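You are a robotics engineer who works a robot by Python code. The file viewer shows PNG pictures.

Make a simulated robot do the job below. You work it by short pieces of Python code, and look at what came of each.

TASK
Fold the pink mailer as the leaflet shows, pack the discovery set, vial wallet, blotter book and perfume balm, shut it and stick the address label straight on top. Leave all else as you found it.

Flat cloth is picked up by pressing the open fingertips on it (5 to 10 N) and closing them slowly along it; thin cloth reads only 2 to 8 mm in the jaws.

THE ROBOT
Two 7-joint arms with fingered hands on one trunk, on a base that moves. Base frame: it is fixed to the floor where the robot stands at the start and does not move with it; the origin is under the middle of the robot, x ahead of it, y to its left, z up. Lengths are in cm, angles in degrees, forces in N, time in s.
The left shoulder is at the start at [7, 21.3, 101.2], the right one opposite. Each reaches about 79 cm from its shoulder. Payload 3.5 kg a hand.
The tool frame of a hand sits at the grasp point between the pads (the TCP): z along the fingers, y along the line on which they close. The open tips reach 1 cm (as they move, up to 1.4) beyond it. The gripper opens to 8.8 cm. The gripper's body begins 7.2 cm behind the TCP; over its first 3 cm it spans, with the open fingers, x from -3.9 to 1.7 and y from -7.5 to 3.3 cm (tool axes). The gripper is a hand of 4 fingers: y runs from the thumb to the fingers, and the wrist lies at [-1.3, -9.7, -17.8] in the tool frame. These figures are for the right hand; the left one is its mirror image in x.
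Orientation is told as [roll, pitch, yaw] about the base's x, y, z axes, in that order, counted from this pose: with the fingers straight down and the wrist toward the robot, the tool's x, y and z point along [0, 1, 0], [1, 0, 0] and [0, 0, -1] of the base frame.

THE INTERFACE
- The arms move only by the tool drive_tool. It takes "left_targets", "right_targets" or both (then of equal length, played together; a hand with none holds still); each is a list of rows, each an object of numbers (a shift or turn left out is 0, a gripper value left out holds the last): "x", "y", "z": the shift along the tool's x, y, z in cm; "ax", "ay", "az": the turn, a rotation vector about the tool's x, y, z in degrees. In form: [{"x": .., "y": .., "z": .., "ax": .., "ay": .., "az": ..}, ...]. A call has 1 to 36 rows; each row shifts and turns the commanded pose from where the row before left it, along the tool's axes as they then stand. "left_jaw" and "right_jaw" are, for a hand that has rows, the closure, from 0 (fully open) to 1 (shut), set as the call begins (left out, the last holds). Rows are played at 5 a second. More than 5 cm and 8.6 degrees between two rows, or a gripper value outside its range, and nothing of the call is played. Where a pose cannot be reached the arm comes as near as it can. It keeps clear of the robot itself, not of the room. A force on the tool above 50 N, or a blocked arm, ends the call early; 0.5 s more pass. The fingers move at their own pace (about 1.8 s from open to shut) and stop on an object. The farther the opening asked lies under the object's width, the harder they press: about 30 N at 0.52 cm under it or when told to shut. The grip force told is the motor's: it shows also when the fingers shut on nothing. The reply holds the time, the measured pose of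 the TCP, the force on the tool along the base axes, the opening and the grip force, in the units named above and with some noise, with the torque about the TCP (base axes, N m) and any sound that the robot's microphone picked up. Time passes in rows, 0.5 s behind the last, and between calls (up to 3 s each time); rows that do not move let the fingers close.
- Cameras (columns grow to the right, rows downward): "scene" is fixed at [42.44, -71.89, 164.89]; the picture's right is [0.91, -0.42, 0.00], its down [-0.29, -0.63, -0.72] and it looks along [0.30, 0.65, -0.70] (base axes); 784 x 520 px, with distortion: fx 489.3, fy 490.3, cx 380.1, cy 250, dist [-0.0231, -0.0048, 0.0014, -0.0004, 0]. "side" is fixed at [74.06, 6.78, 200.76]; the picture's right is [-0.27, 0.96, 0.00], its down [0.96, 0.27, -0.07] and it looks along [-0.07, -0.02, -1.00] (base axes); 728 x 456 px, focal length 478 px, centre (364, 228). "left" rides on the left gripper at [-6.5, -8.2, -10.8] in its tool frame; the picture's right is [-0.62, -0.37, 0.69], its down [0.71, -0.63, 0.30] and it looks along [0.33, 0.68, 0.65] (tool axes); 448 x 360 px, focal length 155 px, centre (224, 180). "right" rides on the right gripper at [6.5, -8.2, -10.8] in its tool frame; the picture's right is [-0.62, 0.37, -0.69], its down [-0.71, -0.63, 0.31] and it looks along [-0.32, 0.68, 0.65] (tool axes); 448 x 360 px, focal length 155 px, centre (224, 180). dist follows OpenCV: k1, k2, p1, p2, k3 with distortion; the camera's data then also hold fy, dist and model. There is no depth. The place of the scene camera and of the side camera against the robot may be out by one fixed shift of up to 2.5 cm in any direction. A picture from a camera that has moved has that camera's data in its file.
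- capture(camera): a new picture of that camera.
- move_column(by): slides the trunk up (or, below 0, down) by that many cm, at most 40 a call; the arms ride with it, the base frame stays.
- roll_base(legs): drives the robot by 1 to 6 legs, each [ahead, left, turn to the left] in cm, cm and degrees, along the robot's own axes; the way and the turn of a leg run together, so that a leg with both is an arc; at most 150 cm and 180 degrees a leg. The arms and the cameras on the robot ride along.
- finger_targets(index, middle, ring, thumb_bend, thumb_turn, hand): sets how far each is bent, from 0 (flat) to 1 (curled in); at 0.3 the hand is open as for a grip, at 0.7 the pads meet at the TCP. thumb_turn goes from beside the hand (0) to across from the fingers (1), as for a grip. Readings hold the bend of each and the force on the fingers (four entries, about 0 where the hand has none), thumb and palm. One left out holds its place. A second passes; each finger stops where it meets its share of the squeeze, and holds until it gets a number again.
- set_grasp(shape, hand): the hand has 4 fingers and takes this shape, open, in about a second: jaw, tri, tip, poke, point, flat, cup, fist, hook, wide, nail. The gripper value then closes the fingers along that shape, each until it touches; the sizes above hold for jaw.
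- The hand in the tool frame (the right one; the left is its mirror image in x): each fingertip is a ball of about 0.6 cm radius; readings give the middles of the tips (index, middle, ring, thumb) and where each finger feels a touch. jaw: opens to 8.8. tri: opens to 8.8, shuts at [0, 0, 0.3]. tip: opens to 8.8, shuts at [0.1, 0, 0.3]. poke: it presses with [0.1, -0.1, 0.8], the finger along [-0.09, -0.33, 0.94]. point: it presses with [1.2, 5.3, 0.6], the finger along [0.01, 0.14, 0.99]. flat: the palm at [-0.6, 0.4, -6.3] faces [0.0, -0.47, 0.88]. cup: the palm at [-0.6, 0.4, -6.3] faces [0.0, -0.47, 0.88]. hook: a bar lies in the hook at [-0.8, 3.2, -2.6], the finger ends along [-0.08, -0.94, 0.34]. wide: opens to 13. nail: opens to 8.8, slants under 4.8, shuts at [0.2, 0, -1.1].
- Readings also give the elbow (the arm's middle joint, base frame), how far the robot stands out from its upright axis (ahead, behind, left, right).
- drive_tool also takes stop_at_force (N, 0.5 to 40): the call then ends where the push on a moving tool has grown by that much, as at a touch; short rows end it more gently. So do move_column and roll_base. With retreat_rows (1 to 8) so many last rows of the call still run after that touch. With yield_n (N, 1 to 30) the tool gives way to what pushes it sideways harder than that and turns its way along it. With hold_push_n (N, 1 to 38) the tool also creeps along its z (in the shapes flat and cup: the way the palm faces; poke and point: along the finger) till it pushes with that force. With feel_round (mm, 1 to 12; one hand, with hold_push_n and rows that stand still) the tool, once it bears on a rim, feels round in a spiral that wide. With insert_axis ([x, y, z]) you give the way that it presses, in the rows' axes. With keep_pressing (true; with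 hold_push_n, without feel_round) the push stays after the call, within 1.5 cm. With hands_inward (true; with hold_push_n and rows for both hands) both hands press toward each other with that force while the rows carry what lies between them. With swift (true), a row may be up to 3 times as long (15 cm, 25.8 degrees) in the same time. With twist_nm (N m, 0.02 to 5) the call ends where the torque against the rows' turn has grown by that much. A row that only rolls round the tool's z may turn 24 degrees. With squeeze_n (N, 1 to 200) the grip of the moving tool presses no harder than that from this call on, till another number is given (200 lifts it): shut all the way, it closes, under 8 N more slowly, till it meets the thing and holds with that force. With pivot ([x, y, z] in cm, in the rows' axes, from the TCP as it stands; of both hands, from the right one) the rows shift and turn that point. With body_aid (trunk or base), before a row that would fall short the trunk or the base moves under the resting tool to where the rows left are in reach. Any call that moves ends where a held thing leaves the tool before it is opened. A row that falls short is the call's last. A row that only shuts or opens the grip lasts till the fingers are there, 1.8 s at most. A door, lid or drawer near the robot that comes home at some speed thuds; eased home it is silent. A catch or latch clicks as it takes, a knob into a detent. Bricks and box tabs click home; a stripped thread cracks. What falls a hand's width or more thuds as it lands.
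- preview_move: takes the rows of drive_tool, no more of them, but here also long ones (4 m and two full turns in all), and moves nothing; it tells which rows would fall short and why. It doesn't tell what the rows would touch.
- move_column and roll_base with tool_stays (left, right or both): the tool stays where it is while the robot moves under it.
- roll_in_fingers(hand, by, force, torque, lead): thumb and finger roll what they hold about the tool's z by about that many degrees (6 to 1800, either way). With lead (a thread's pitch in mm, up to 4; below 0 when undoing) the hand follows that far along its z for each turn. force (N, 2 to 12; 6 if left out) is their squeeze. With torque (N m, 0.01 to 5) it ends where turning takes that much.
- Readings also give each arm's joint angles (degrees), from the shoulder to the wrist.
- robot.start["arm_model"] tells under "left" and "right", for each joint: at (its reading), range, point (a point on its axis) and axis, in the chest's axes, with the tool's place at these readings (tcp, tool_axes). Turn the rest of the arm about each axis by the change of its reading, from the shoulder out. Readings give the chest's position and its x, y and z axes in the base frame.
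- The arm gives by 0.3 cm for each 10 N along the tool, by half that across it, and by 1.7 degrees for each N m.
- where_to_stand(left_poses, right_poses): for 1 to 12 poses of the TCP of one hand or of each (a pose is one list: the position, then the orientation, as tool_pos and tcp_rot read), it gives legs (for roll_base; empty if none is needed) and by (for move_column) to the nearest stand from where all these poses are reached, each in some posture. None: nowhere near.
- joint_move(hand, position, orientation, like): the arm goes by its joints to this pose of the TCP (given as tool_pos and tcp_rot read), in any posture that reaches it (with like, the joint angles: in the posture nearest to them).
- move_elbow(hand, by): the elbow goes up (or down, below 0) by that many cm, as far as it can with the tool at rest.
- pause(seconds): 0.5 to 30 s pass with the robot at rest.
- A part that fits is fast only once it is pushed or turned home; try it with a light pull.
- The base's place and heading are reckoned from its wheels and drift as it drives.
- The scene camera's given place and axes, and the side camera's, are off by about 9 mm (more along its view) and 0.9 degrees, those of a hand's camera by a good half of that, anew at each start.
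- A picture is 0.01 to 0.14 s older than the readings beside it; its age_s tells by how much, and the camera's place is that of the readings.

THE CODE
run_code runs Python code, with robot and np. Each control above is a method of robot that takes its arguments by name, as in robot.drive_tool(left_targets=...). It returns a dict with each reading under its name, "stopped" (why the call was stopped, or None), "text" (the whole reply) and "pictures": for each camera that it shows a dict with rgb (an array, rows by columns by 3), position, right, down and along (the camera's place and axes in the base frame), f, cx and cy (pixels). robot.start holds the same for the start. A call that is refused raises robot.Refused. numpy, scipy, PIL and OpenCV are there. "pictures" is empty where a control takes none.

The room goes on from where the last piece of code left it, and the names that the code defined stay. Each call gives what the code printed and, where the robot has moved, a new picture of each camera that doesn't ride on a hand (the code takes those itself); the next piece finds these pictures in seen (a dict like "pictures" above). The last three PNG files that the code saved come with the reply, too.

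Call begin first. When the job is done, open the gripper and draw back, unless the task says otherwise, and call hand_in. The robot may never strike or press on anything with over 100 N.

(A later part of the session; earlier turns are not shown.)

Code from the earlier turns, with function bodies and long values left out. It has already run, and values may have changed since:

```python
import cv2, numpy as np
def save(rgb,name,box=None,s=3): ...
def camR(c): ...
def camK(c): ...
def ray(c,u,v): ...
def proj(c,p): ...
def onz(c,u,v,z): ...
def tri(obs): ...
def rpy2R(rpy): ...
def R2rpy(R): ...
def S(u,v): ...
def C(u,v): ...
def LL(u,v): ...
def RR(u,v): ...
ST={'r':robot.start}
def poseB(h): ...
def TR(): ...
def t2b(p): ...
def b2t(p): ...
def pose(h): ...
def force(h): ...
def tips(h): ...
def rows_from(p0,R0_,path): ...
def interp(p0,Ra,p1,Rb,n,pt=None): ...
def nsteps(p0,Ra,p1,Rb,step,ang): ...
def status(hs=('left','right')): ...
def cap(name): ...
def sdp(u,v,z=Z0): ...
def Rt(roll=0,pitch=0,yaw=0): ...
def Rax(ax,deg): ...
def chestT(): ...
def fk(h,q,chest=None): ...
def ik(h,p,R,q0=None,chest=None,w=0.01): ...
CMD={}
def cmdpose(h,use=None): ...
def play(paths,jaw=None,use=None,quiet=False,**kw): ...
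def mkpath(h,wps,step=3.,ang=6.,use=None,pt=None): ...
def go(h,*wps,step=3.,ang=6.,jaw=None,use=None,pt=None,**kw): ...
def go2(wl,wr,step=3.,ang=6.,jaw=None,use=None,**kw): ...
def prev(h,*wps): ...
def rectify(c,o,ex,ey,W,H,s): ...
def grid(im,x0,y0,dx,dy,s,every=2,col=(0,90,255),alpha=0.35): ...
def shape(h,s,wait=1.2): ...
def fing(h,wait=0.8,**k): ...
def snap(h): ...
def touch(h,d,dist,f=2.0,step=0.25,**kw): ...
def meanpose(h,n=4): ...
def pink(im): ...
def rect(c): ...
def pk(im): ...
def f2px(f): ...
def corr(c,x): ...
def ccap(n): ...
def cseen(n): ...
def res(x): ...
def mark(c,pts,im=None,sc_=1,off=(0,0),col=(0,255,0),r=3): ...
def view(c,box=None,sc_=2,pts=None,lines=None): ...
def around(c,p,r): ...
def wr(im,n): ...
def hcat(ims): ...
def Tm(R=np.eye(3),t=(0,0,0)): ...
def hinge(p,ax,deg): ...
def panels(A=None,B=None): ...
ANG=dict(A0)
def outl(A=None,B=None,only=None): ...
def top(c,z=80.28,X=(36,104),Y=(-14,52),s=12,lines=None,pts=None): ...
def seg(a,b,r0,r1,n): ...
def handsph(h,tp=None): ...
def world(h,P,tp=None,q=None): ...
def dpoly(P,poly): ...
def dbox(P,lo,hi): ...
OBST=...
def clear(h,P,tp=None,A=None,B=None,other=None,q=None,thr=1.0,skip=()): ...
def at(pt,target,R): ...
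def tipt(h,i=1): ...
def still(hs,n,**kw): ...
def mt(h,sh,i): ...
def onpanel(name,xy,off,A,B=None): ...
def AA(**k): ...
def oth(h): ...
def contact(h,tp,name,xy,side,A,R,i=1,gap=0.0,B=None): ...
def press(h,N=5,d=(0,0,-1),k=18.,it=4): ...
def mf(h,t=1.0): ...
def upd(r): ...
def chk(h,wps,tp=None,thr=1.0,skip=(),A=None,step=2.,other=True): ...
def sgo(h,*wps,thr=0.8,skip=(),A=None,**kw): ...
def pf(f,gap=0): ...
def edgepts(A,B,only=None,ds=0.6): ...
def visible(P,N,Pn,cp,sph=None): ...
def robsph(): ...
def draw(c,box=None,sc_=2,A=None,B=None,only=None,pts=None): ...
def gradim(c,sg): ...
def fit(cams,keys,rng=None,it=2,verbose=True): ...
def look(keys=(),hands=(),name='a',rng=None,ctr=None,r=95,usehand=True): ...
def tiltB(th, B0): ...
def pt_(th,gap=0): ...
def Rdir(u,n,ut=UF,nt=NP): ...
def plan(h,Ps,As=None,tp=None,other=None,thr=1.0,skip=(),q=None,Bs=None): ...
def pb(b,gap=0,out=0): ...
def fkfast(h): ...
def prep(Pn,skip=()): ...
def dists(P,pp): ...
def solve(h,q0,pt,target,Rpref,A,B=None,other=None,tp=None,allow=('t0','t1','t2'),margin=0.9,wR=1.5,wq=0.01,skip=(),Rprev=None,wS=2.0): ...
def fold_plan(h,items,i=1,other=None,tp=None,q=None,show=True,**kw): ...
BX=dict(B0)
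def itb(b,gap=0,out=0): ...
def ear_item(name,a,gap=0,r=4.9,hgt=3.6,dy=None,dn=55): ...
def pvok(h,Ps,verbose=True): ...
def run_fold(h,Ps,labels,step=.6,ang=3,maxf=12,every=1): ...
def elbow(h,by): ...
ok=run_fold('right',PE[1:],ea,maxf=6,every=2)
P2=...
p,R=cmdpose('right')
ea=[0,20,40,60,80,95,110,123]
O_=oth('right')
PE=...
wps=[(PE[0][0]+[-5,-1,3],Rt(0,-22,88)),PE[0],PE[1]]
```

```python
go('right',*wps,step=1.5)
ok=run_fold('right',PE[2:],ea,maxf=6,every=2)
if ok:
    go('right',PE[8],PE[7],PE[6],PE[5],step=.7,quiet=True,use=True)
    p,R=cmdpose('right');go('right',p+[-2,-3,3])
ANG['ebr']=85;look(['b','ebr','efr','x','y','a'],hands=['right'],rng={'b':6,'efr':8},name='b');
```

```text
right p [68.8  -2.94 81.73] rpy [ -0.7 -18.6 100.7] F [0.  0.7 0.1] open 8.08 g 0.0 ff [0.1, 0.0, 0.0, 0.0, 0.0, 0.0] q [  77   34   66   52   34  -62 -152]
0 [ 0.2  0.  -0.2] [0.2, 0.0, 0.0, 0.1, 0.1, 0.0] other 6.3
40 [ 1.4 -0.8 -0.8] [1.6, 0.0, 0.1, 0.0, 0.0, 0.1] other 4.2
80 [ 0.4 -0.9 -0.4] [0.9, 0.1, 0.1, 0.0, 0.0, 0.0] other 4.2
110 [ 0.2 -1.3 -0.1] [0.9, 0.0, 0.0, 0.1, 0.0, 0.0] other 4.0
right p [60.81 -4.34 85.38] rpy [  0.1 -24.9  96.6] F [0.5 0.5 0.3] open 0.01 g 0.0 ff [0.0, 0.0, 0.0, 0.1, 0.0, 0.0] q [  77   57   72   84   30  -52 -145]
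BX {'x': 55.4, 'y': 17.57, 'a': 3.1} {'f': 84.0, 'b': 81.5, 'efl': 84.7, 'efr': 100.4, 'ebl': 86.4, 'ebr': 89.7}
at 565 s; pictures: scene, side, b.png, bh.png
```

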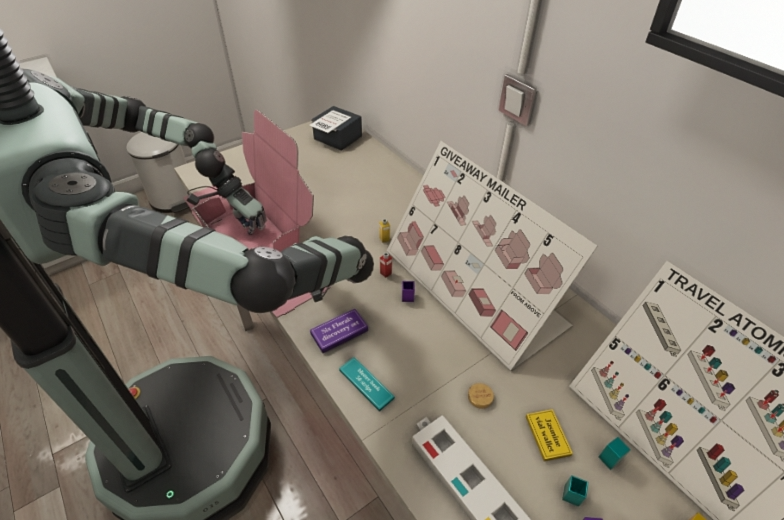

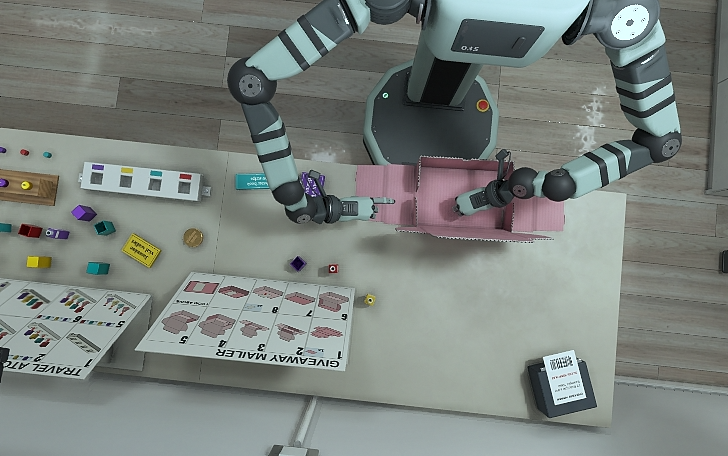

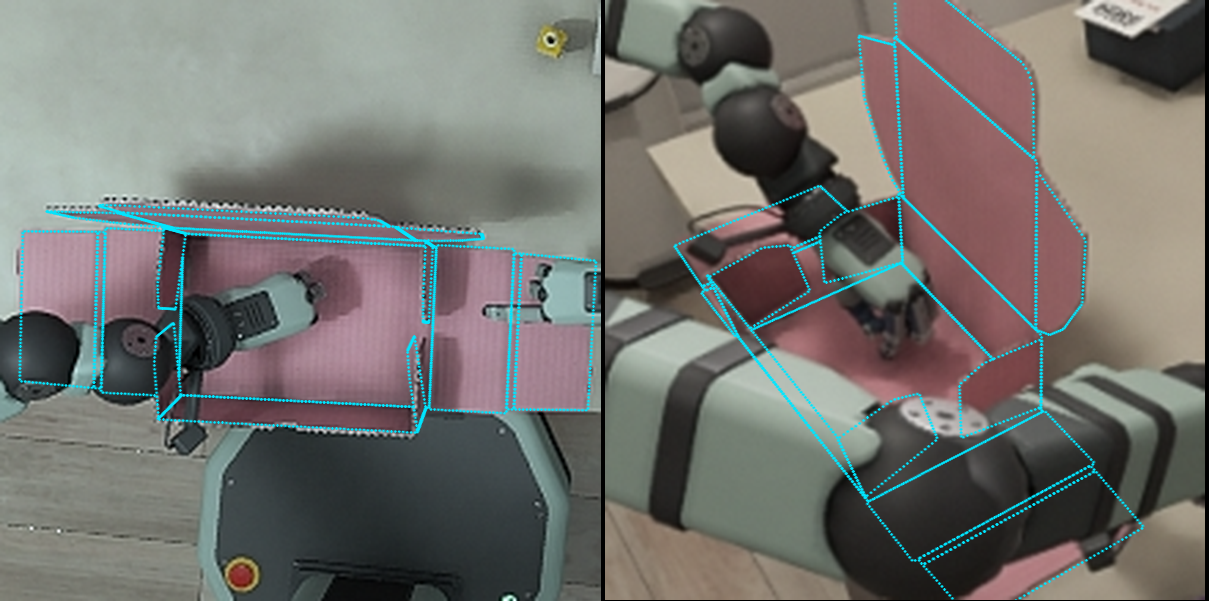

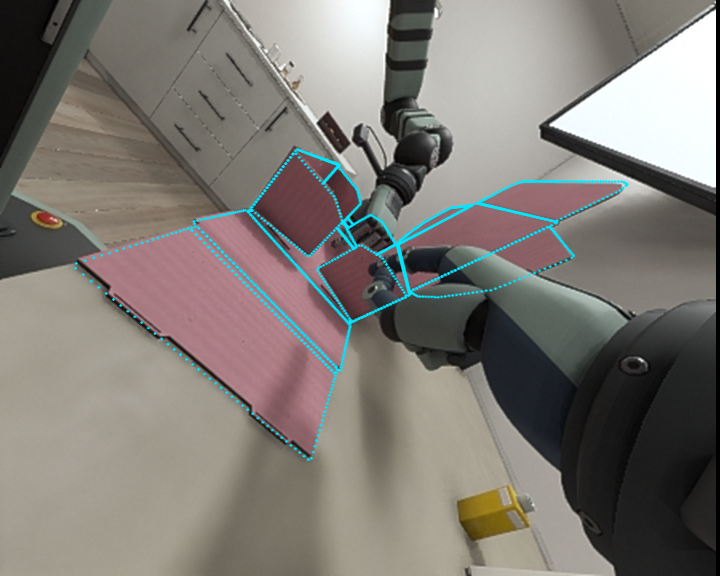

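```python
ANG['efr']=94
p,R=cmdpose('left',True);go('left',p+[0,0,2],p+[-1,2,12],use=True,quiet=True,step=1.2)
sgo('left',([50,44,95],Rt(0,-15,-50)))
p,R=cmdpose('right');go('right',(p+[-3,0,9],Rt(0,-15,80)),quiet=True)
shape('left','flat',.5);shape('right','poke',1.5)
def bp(x,y,z): return np.array([BX['x'],BX['y'],0])+Rax('z',BX['a'])@np.array([x,y,0])+[0,0,z]
H=fold_plan('right',[(bp(0.5,-0.3,80.9),Rt(0,-15,82),AA())],i=0,allow=('t0',),wR=3,q=ST['r']['right_joint angles'],margin=0.8)[0]
sgo('right',(H[0]+[0,-1,12],H[1]),(H[0]+[0,0,.6],H[1]),thr=0.2)
touch('right',[0,0,-1],1.2,f=2,step=.15);CMD['right']=pose('right');press('right',13)
look(['x','y','a','b','f'],rng={'b':5,'f':5});O_=oth('left')
def ito(h,a,gap=0,back=0):
    s=1 if h=='left' else -1;k='ol' if s>0 else 'orr'
    tg=onpanel('ol' if s>0 else 'or',(np.interp(a,[0,25,60],[-6.3,-6.3,-4.0])-back,s*(11.85+6.2)),-0.76-gap,{k:a})
    return tg,Rt(0,np.interp(a,[0,30,60,90],[-45,-42,-30,-15]),-s*np.interp(a,[0,30,60,90],[10,25,55,75])),AA(**{k:a})
oa=[0,10,20,32,45,60,75,86]
PO=fold_plan('left',[ito('left',0,1.5,4),ito('left',0,1.2)]+[ito('left',a) for a in oa],i=1,other=O_,wR=4,wS=1,margin=0.6,q=ST['r']['left_joint angles'])
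```

```text
left p [49.87 43.98 94.77] rpy [  0.1 -15.2 -50.1] F [-0.  -0.6 -0.8] open 0.0 g 0.0 ff [0.1, 0.1, 0.0, 0.1, 0.1, 0.0] q [  40  113  105  136    8  -15 -115]
0 [55.9 17.3 80.9] rpy [  2 -12  82] q [  66   35   79  105   23    4 -117] e0.0 base[t0 0.0] table[t0 0.3]
right p [56.35 17.23 81.81] rpy [  1.7 -12.7  81.9] F [-0.1 -1.1  0.5] open 0.01 g 0.0 ff [0.0, 0.0, 0.0, 0.0, 0.1, 0.0] q [  68   36   77  106   22    4 -116]
STOPPED: stopped in row 7 (right hand): the force on the tool changed by as much as was asked; the commanded pose now l
right press 11.8
BX {'x': 55.44, 'y': 17.53, 'a': 3.2} {'f': 84.0, 'b': 81.0, 'efl': 84.7, 'efr': 94, 'ebl': 86.4, 'ebr': 89.7}
0 [44.1 35.  77.9] rpy [  0 -45 -10] q [ -30   36  115   85  -72  -25 -140] e0.0 
1 [48.1 35.2 78.2] rpy [  0 -45 -10] q [ -26   38  116   88  -68  -21 -142] e0.0 
2 [48.1 35.2 79.4] rpy [  0 -45 -10] q [ -27   40  115   92  -68  -20 -143] e0.0 ol[t1 0.0 t0 0.2] sl[t2 0.2] il[t2 0.2]
3 [48.1 35.2 80.5] rpy [  1 -44 -15] q [ -26   46  114   96  -66  -20 -144] e0.0 ol[t0 -0.0 t1 0.0]
4 [48.1 35.1 81.6] rpy [  5 -44 -25] q [ -25   52  113   98  -63  -22 -145] e0.0 ol[t0 -0.1 t1 0.0]
5 [48.6 34.7 82.8] rpy [  9 -44 -36] q [ -21   60  112  101  -58  -24 -147] e0.0 ol[t0 -0.1 t1 0.0]
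6 [49.5 34.  84. ] rpy [  7 -39 -48] q [ -15   72  112  107  -43  -26 -145] e0.0 ol[t0 -0.1 t1 0.0]
7 [50.6 32.9 85.1] rpy [  2 -31 -56] q [  -7   82  115  113  -22  -24 -142] e0.0 ol[t0 -0.0 t1 0.0]
8 [50.7 31.5 85.9] rpy [  0 -23 -64] q [   0   87  120  118   -4  -20 -141] e0.0 ol[t1 0.0 t0 0.2]
9 [50.7 30.3 86.3] rpy [  0 -18 -71] q [   7   86  125  120   13  -18 -141] e0.0 efl[t1 0.3] ol[t1 0.0]
at 586 s; pictures: scene, side, a.png
```

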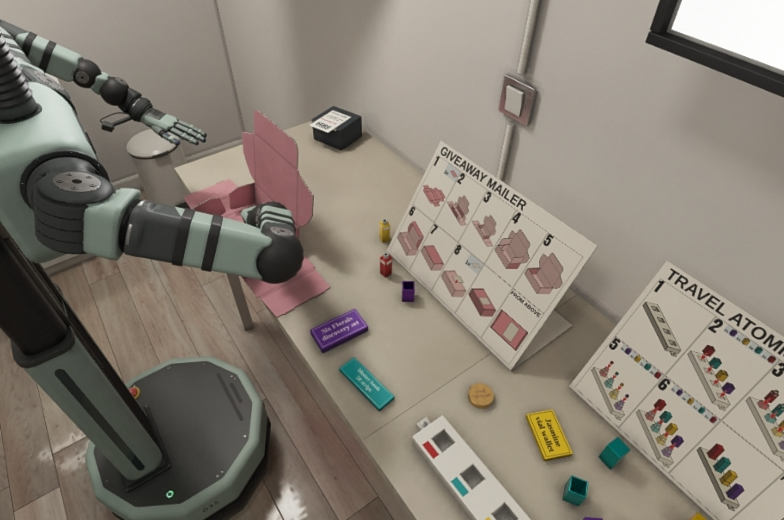

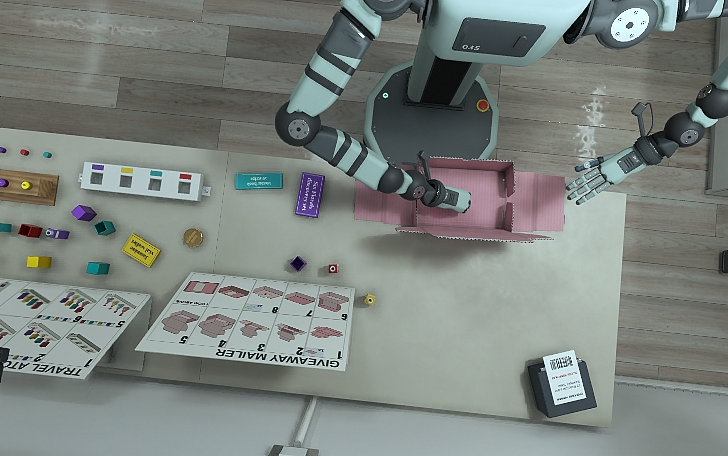

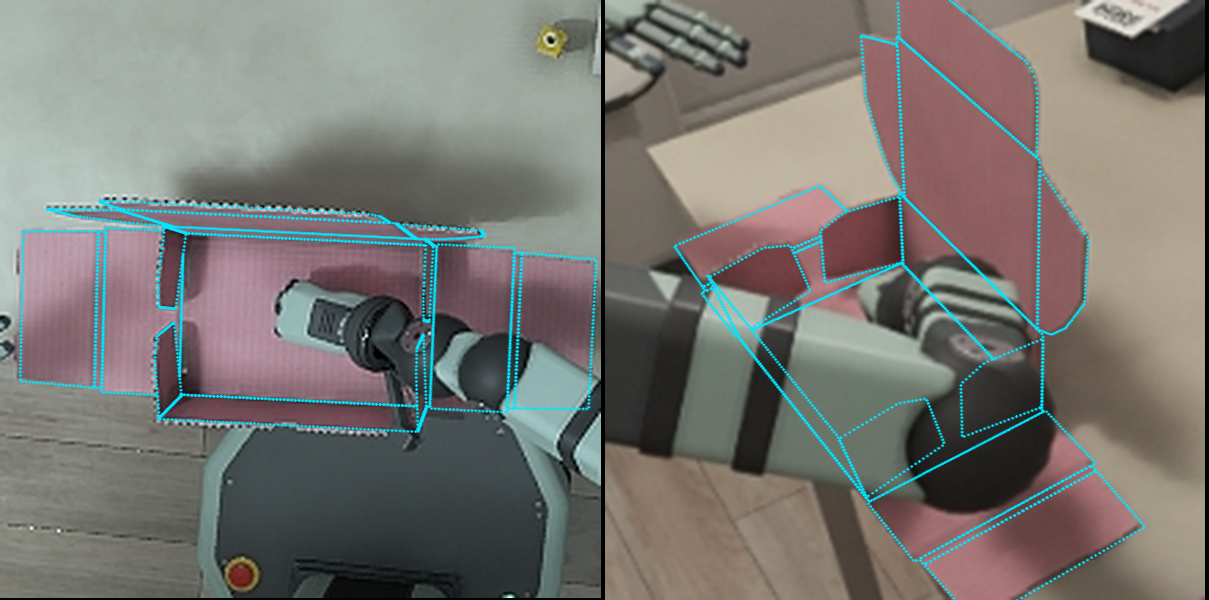

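```python
wps=[([42,50,88],Rt(0,-25,-45)),([35,48,78],Rt(0,-35,-30)),(PO[0][0]+[-2,4,-1],PO[0][1]),PO[0],PO[1]]
print(chk('left',wps,thr=.6))
if pvok('left',wps):
    go('left',*wps,step=2)
    ok=run_fold('left',PO[2:],oa,maxf=10)
    ANG['ol']=84;look(['x','y','a','ol'],hands=['right'],rng={'ol':10});
```

```text
0
left p [42.79 35.35 70.64] rpy [ -0.1 -45.1  -9.8] F [ 0.5  0.6 -0.3] open 0.0 g 0.0 ff [0.0, 0.0, 0.0, 0.0, 0.0, 0.0] q [ -26   38  116   87  -69  -21 -141]
0 [ 0.2 -0.4  0.3] [0.0, 0.0, 0.1, 0.1, 0.0, 0.0] other 10.7
10 [-0.7  0.  -1.3] [0.1, 1.3, 0.1, 0.0, 0.0, 0.0] other 11.6
20 [-0.3 -0.1 -2.3] [0.0, 2.2, 0.0, 0.1, 0.0, 0.0] other 11.8
32 [-0.6  0.4 -2.3] [1.1, 1.4, 0.1, 0.1, 0.1, 0.0] other 11.6
45 [ 0.   0.8 -2.4] [1.9, 0.6, 0.1, 0.0, 0.0, 0.0] other 11.7
60 [-0.   1.3 -1.7] [2.0, 0.0, 0.0, 0.0, 0.0, 0.1] other 11.9
75 [ 0.   0.9 -0.7] [1.7, 0.0, 0.0, 0.0, 0.1, 0.1] other 12.2
86 [-0.   1.3 -0.7] [0.1, 1.8, 0.1, 0.0, 0.0, 0.0] other 11.5
BX {'x': 55.56, 'y': 17.65, 'a': 2.6} {'f': 84.0, 'b': 81.0, 'efl': 84.7, 'efr': 94, 'ebl': 86.4, 'ebr': 89.7, 'ol': 86.0}
at 607 s; pictures: scene, side, a.png, ah.png
```

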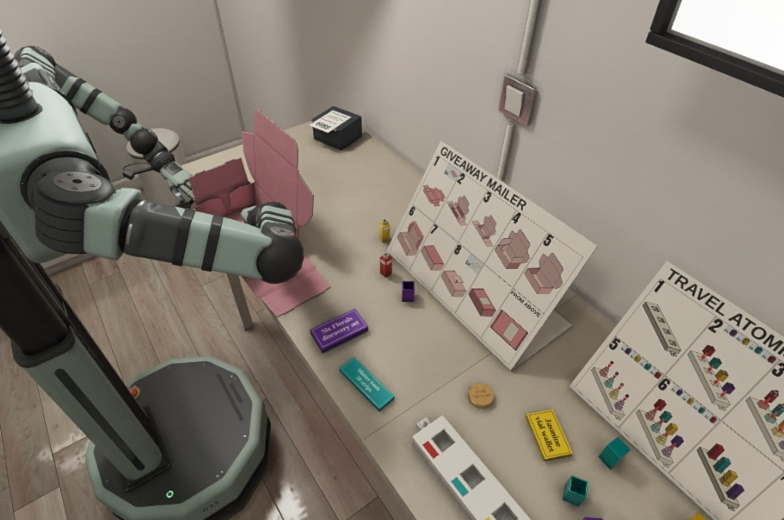

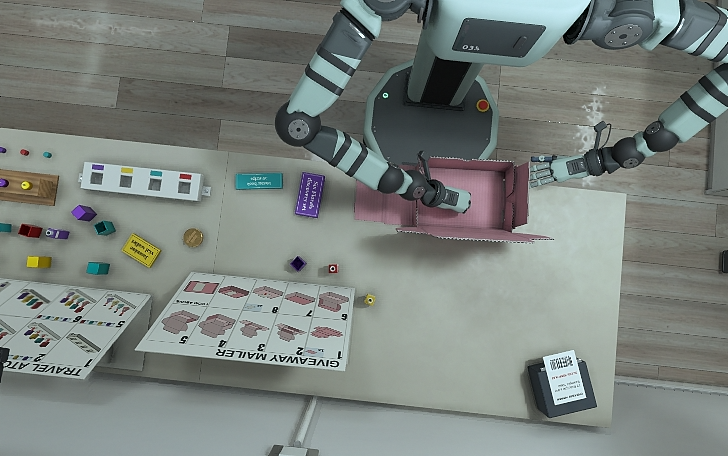

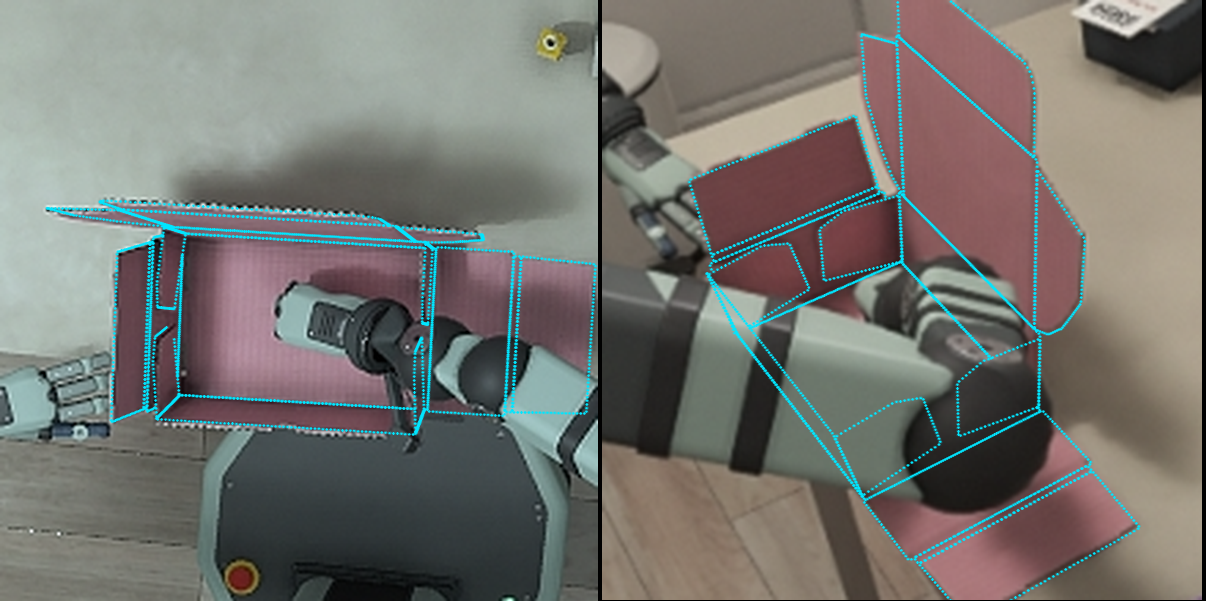

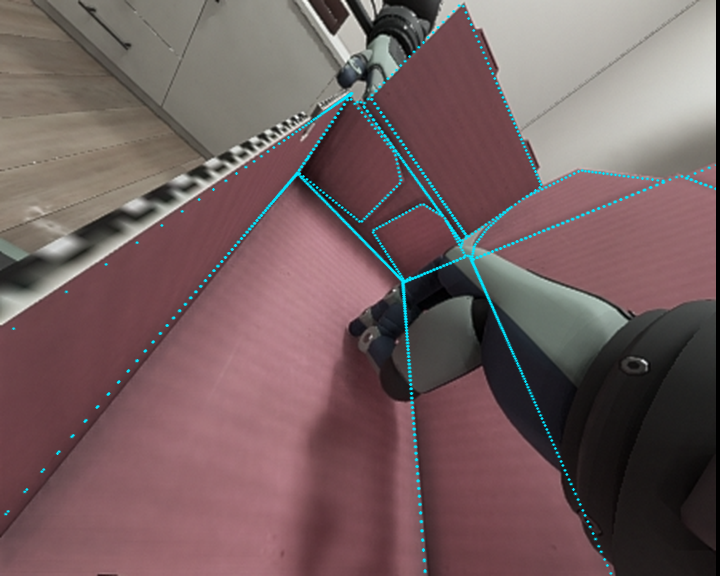

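```python
go('left',PO[8],PO[7],PO[6],step=.8,quiet=True,use=True)
ANG['ol']=58
p,R=cmdpose('left');go('left',p+[0,6,0],(p+[2,12,10],Rt(0,-20,-80)))
shape('left','jaw',1.5)
JT={}
for j in(1.0,0.85,0.7,0.55,0.4,0.2,0):
    r=still(['left'],4,jaw={'left':j},quiet=True);r=upd(robot.pause(seconds=1));JT[j]=np.array(r['left_fingertips']);print(j,r['left_opening'],r['left_fingertips'])
look(['ol'],rng={'ol':12});
```

```text
left p [47.08 50.15 86.98] rpy [  0.3 -20.1 -80.3] F [ 0.4  0.  -0.4] open 8.07 g 0.0 ff [0.1, 0.0, 0.1, 0.0, 0.1, 0.0] q [  -1  101  133  104   14  -52 -147]
1.0 0.0 [[-0.55, -0.44, 0.05], [0.89, -0.02, 0.13], [2.29, 0.18, -0.01], [0.05, 0.82, -0.32]]
0.85 0.85 [[-0.48, -0.17, -0.18], [0.89, 0.55, -0.02], [2.33, 1.25, -0.03], [0.12, 0.73, -0.55]]
0.7 2.28 [[-0.54, 1.91, 0.45], [0.99, 1.92, 0.3], [2.32, 1.82, 0.04], [0.05, -2.01, 0.28]]
0.55 3.72 [[-0.51, 2.7, 0.33], [0.96, 2.61, 0.26], [2.34, 2.59, -0.09], [0.11, -2.61, 0.31]]
0.4 5.38 [[-0.45, 3.19, 0.37], [1.03, 3.22, 0.25], [2.32, 3.36, -0.01], [-0.01, -3.32, 0.36]]
0.2 7.34 [[-0.54, 3.95, 0.41], [0.92, 4.11, 0.29], [2.27, 4.01, 0.0], [0.02, -4.16, 0.37]]
0 8.67 [[-0.51, 4.66, 0.32], [1.05, 4.99, 0.4], [2.28, 4.97, 0.02], [0.02, -4.96, 0.14]]
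BX {'x': 55.56, 'y': 17.65, 'a': 2.6} {'f': 84.0, 'b': 81.0, 'efl': 84.7, 'efr': 94, 'ebl': 86.4, 'ebr': 89.7, 'ol': 52.4}
at 640 s; pictures: scene, side, a.png
```

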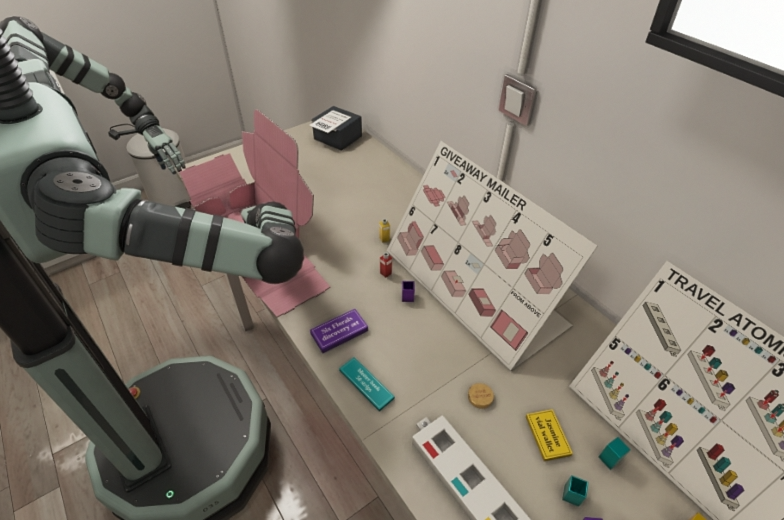

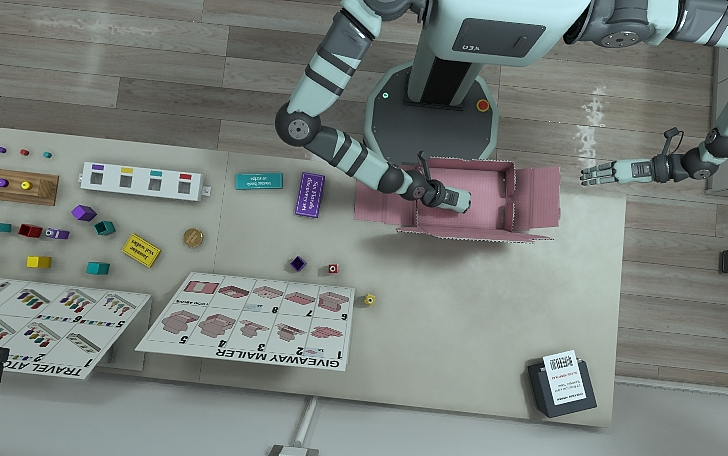

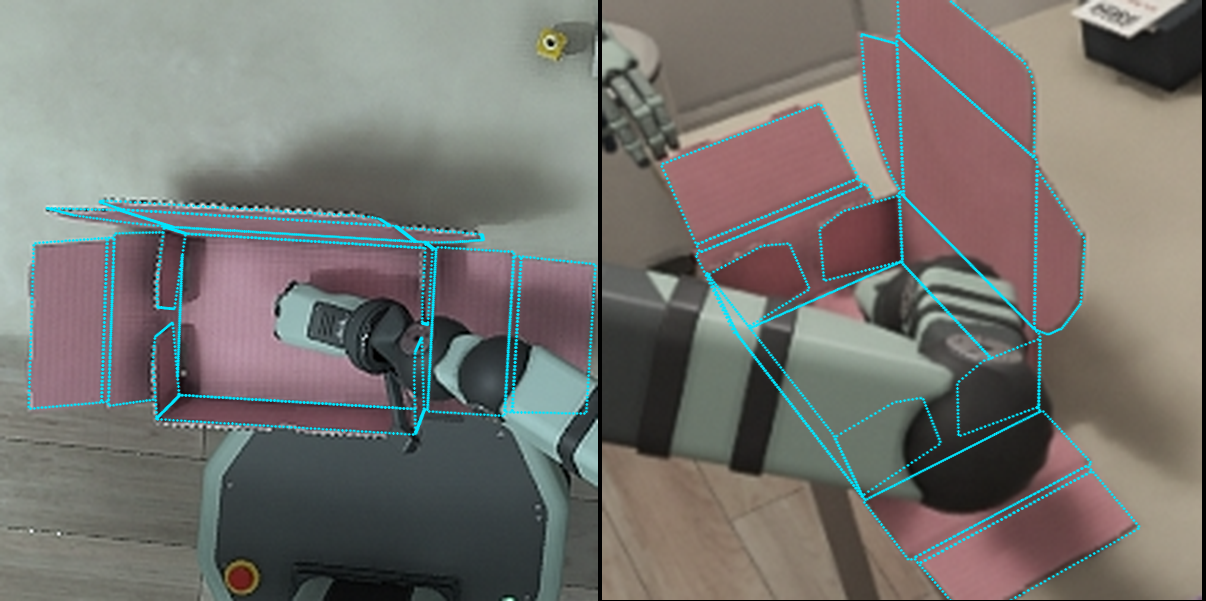

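```python
still(['left'],4,jaw={'left':0.12},quiet=True);r=upd(robot.pause(seconds=1));print(r['left_fingertips'])
def itr(h,o,phi,d=4.6,gap=0,x=0):
    s=1 if h=='left' else -1;n='l' if s>0 else 'r'
    A={('ol' if s>0 else 'orr'):o,'s'+n:phi/2,'i'+n:phi/2}
    tg=onpanel('i'+n,(x,s*(19.85+d)),-0.78-gap,A)
    pit=np.interp(o+phi,[52,90,135,180,210,240,270],[-45,-35,-22,-5,4,12,18])
    return tg,Rt(0,pit,-s*90+BX['a']),AA(**A)
seq=[(52,0),(65,0),(78,0),(88,3),(90,20),(90,40),(90,60),(90,80),(90,100),(90,115),(90,130),(90,145),(90,160),(90,172)]
O_=oth('left')
PR=fold_plan('left',[itr('left',52,0,gap=1.5)]+[itr('left',*a) for a in seq],i=1,other=O_,wR=6,wS=0.5,margin=0.5,q=ST['r']['left_joint angles'])
wps=[(PR[0][0]+[0,4,2],PR[0][1]),PR[0]]
print(chk('left',wps,thr=.6),pvok('left',wps+PR[1:]))
```

```text
[[-0.52, 4.47, 0.28], [0.89, 4.54, 0.22], [2.32, 4.65, 0.06], [-0.01, -4.49, 0.33]]
0 [54.6 39.  88.7] rpy [  0 -45 -87] q [  39   71  106   80   34  -72 -159] e0.0 
1 [54.6 37.9 89.6] rpy [ -1 -45 -87] q [  35   72  111   85   31  -69 -155] e0.0 il[t2 -0.0 t1 0.0 t0 0.1]
2 [54.7 35.5 91.2] rpy [  0 -42 -87] q [  34   75  115   94   30  -61 -149] e0.0 il[t2 -0.0 t1 0.0 t0 0.1]
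3 [54.9 32.9 92.3] rpy [  0 -38 -87] q [  35   76  117  101   30  -52 -145] e0.0 il[t2 0.0 t1 0.0 t0 0.1]
4 [55.  30.4 92.8] rpy [  0 -35 -87] q [  37   76  118  107   31  -45 -142] e0.0 il[t1 0.0 t2 0.0 t0 0.1]
5 [55.1 28.5 92.7] rpy [  0 -29 -87] q [  40   75  118  112   35  -36 -139] e0.0 il[t0 0.0 t1 0.0 t2 0.1]
6 [55.1 26.9 92.1] rpy [  0 -24 -87] q [  43   72  118  115   40  -28 -136] e0.0 il[t0 0.0 t1 0.0 t2 0.1]
7 [55.2 25.5 91. ] rpy [  0 -17 -87] q [  47   69  118  118   47  -19 -132] e0.0 il[t0 -0.0 t1 0.0 t2 0.2]
8 [55.2 24.6 89.6] rpy [  0  -9 -87] q [  51   64  116  119   54  -10 -128] e0.0 il[t0 -0.0 t1 0.0 t2 0.2]
9 [55.3 24.3 87.9] rpy [  0  -2 -87] q [  55   59  114  119   60   -4 -125] e0.0 il[t0 -0.0 t1 0.0 t2 0.2]
10 [55.3 24.4 86.6] rpy [  0   2 -87] q [  56   57  113  119   63    0 -123] e0.0 il[t0 -0.0 t1 0.0 t2 0.2]
11 [55.2 24.8 85.4] rpy [  0   7 -87] q [  58   54  111  118   67    4 -121] e0.0 il[t0 -0.0 t1 0.0 t2 0.2]
12 [55.2 25.5 84.3] rpy [  0  11 -87] q [  59   53  109  118   69    7 -119] e0.0 il[t0 -0.0 t1 0.0 t2 0.2]
13 [55.2 26.5 83.5] rpy [  0  14 -87] q [  60   52  108  117   72    9 -118] e0.0 il[t0 -0.0 t1 0.0 t2 0.2]
14 [55.1 27.4 83.1] rpy [  0  16 -87] q [  60   51  107  117   74   10 -118] e0.0 il[t0 -0.0 t1 0.0 t2 0.2]
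0 True
at 642 s; pictures: scene, side
```

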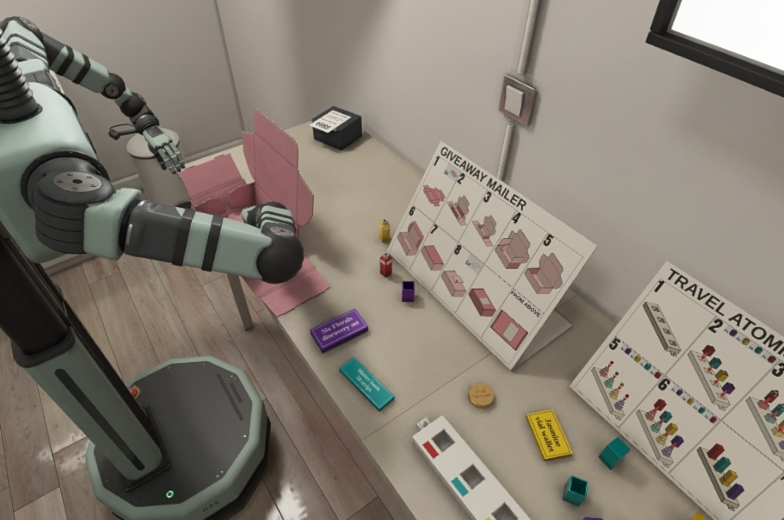

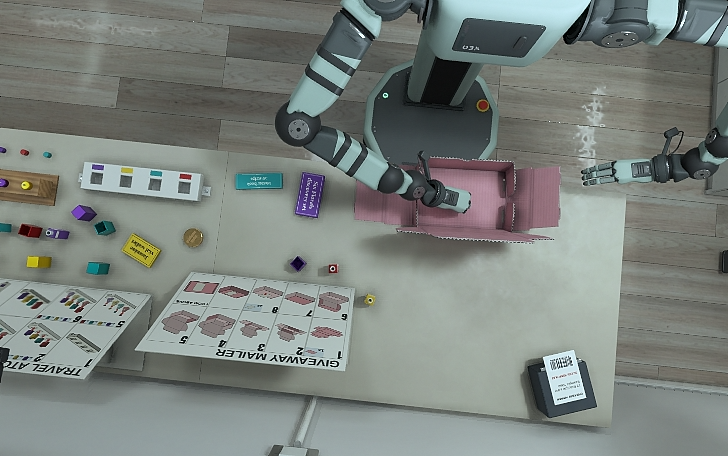

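```python
go('left',*wps,step=1.5,quiet=True)
ok=run_fold('left',PR[1:9],seq[:8],maxf=12)
ANG.update(ol=90,sl=40,il=40);look(['x','y','a','ol','sl','il','b','f'],hands=['right','left'],rng={'ol':8,'sl':30,'il':30,'b':5,'f':5});
```

```text
(52, 0) [-0.3  0.1 -0. ] [0.0, 0.1, 0.1, 0.0, 0.1, 0.1] other 11.3
(65, 0) [-0.5  0.5  0.2] [0.0, 0.2, 0.0, 0.0, 0.1, 0.0] other 11.1
(78, 0) [-0.2  0.9  0.1] [0.2, 0.2, 0.1, 0.0, 0.1, 0.1] other 12.1
(88, 3) [-0.1  0.9  0.1] [0.4, 0.0, 0.0, 0.0, 0.0, 0.0] other 12.1
(90, 20) [0.1 1.7 1.1] [1.7, 0.1, 0.1, 0.1, 0.1, 0.1] other 11.3
(90, 40) [-0.2  2.5  1.9] [2.0, 0.2, 0.0, 0.0, 0.0, 0.1] other 11.5
(90, 60) [-1.1  2.2  2.2] [0.1, 2.6, 0.0, 0.1, 0.0, 0.0] other 11.1
(90, 80) [0.1 1.6 2.1] [0.0, 2.1, 0.0, 0.0, 0.1, 0.0] other 11.3
BX {'x': 55.56, 'y': 17.89, 'a': 2.9} {'f': 83.3, 'b': 80.9, 'efl': 84.7, 'efr': 94, 'ebl': 86.4, 'ebr': 89.7, 'ol': 91.1, 'sl': 40.0, 'il': 40.0}
at 659 s; pictures: scene, side, a.png, ah.png
```

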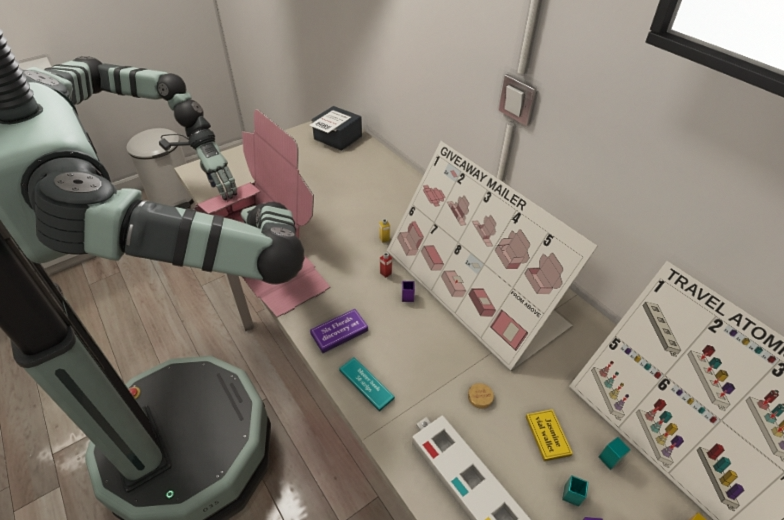

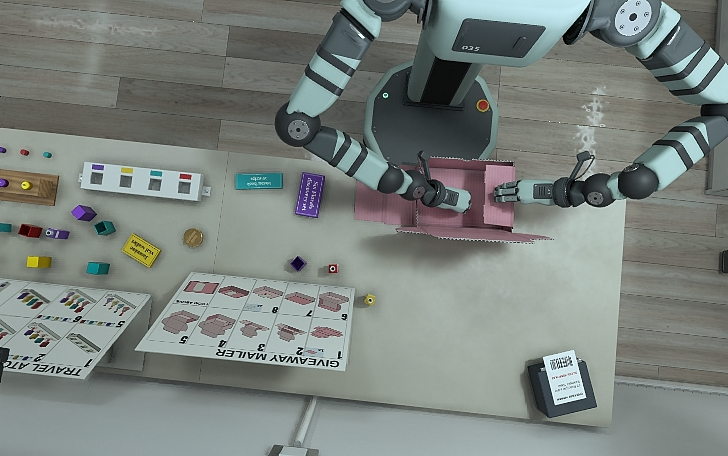

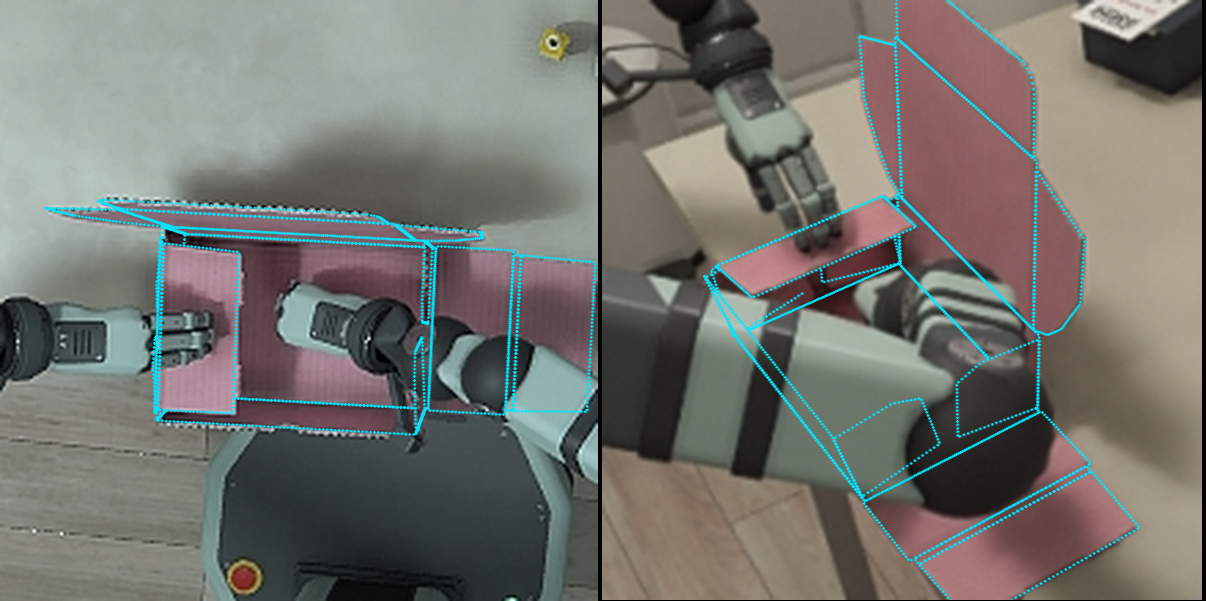

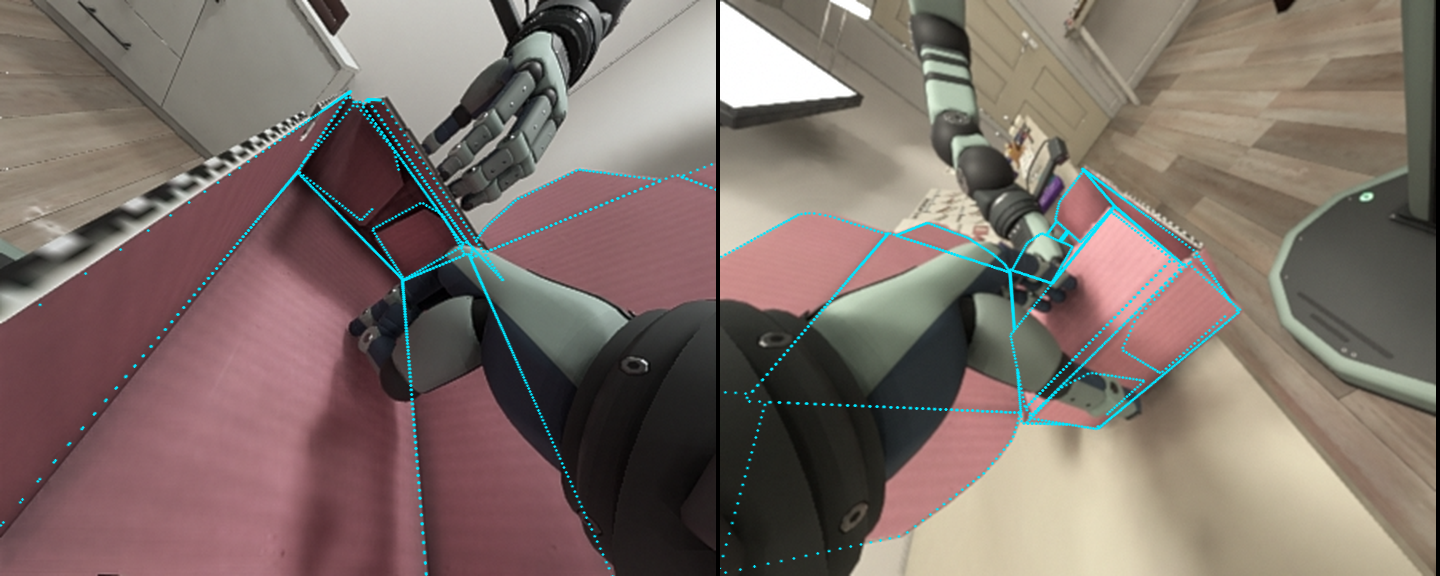

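```python
BX.update(y=17.7)
ok=run_fold('left',PR[9:13],seq[8:12],maxf=12);print(ST['r']['left_fingertips'])
ANG.update(ol=88,sl=72,il=72);look(['ol','sl','il','b','f'],hands=['right','left'],rng={'ol':10,'sl':20,'il':20,'b':6,'f':6});
```

```text
(90, 100) [-0.5 -0.6  2.1] [0.0, 3.1, 0.1, 0.0, 0.0, 0.0] other 10.7
(90, 115) [-0.1 -0.8  1.3] [1.1, 1.1, 0.0, 0.0, 0.0, 0.1] other 11.5
(90, 130) [-0.7 -1.9  0.7] [0.5, 1.6, 0.0, 0.0, 0.1, 0.0] other 10.7
(90, 145) [-0.4 -1.8  2. ] [1.7, 1.4, 0.0, 0.0, 0.0, 0.0] other 10.6
[[-0.45, 4.51, 0.35], [0.92, 4.49, 0.4], [2.32, 4.65, 0.06], [-0.01, -4.49, 0.33]]
BX {'x': 55.56, 'y': 17.7, 'a': 2.9} {'f': 84.1, 'b': 83.1, 'efl': 84.7, 'efr': 94, 'ebl': 86.4, 'ebr': 89.7, 'ol': 86.7, 'sl': 70.0, 'il': 72.0}
at 666 s; pictures: scene, side, a.png, ah.png
```

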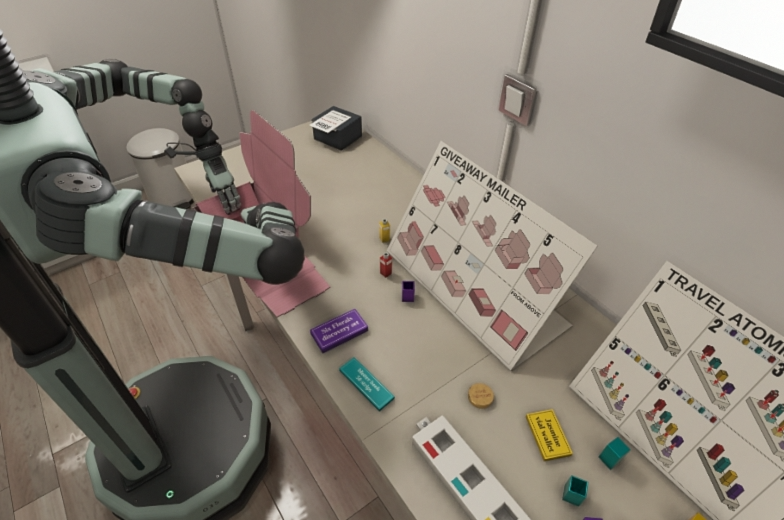

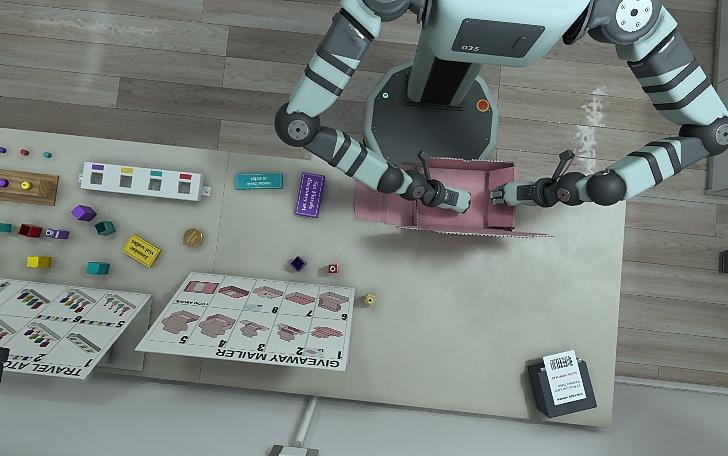

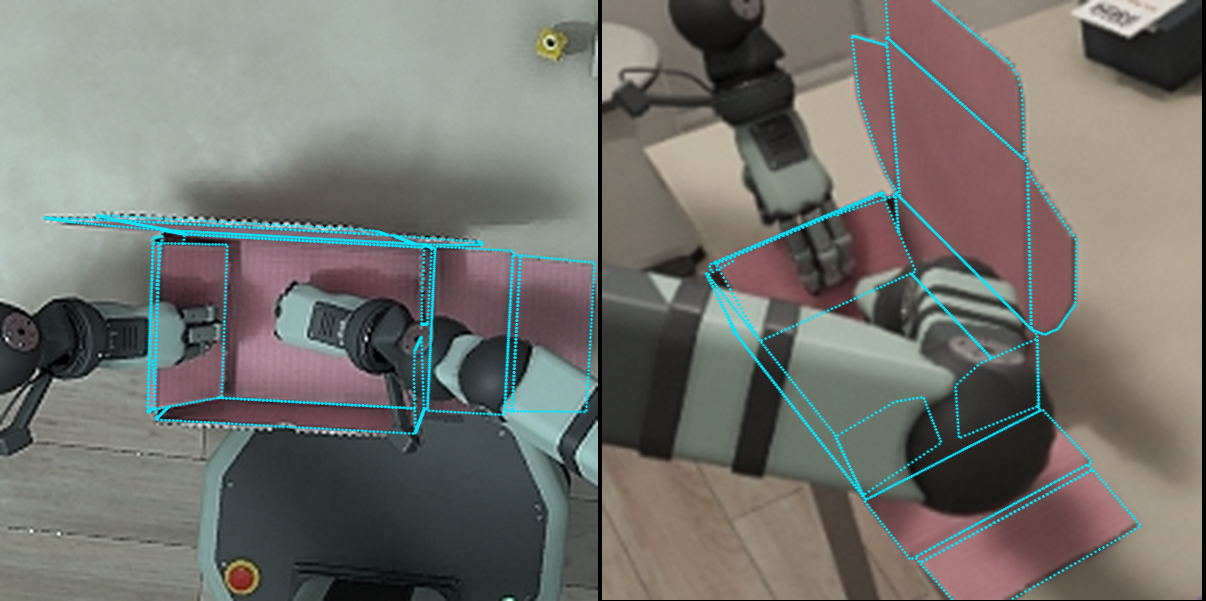

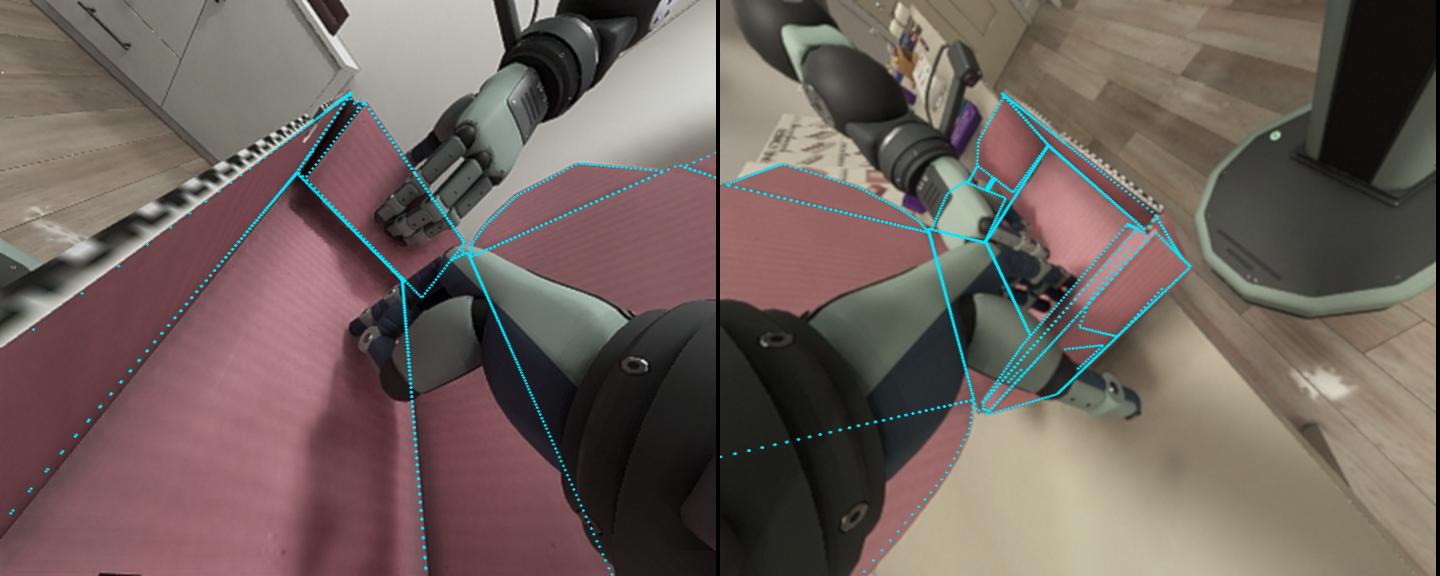

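```python
ok=run_fold('left',PR[13:15],seq[12:14],maxf=12,step=.4);print(ST['r']['left_fingertips'],force('left'))
ANG.update(ol=87,sl=85,il=85);look(['ol','sl','il','b','f','y'],hands=['right','left'],rng={'ol':8,'sl':12,'il':12,'b':6,'f':6});
```

```text
(90, 160) [ 0.2 -2.4  2.6] [2.8, 3.1, 0.0, 0.0, 0.0, 0.0] other 9.8
(90, 172) [ 0.2 -7.3  5.5] [5.9, 5.4, 0.4, 0.0, 0.0, 0.0] other 9.7
[[-0.48, 4.64, 0.32], [0.89, 4.6, 0.32], [2.32, 4.48, 0.03], [-0.01, -4.49, 0.33]] [ 0.79 -8.96  7.  ]
BX {'x': 55.56, 'y': 17.94, 'a': 2.9} {'f': 82.3, 'b': 83.5, 'efl': 84.7, 'efr': 94, 'ebl': 86.4, 'ebr': 89.7, 'ol': 88.3, 'sl': 69.8, 'il': 81.4}
at 670 s; pictures: scene, side, a.png, ah.png
```

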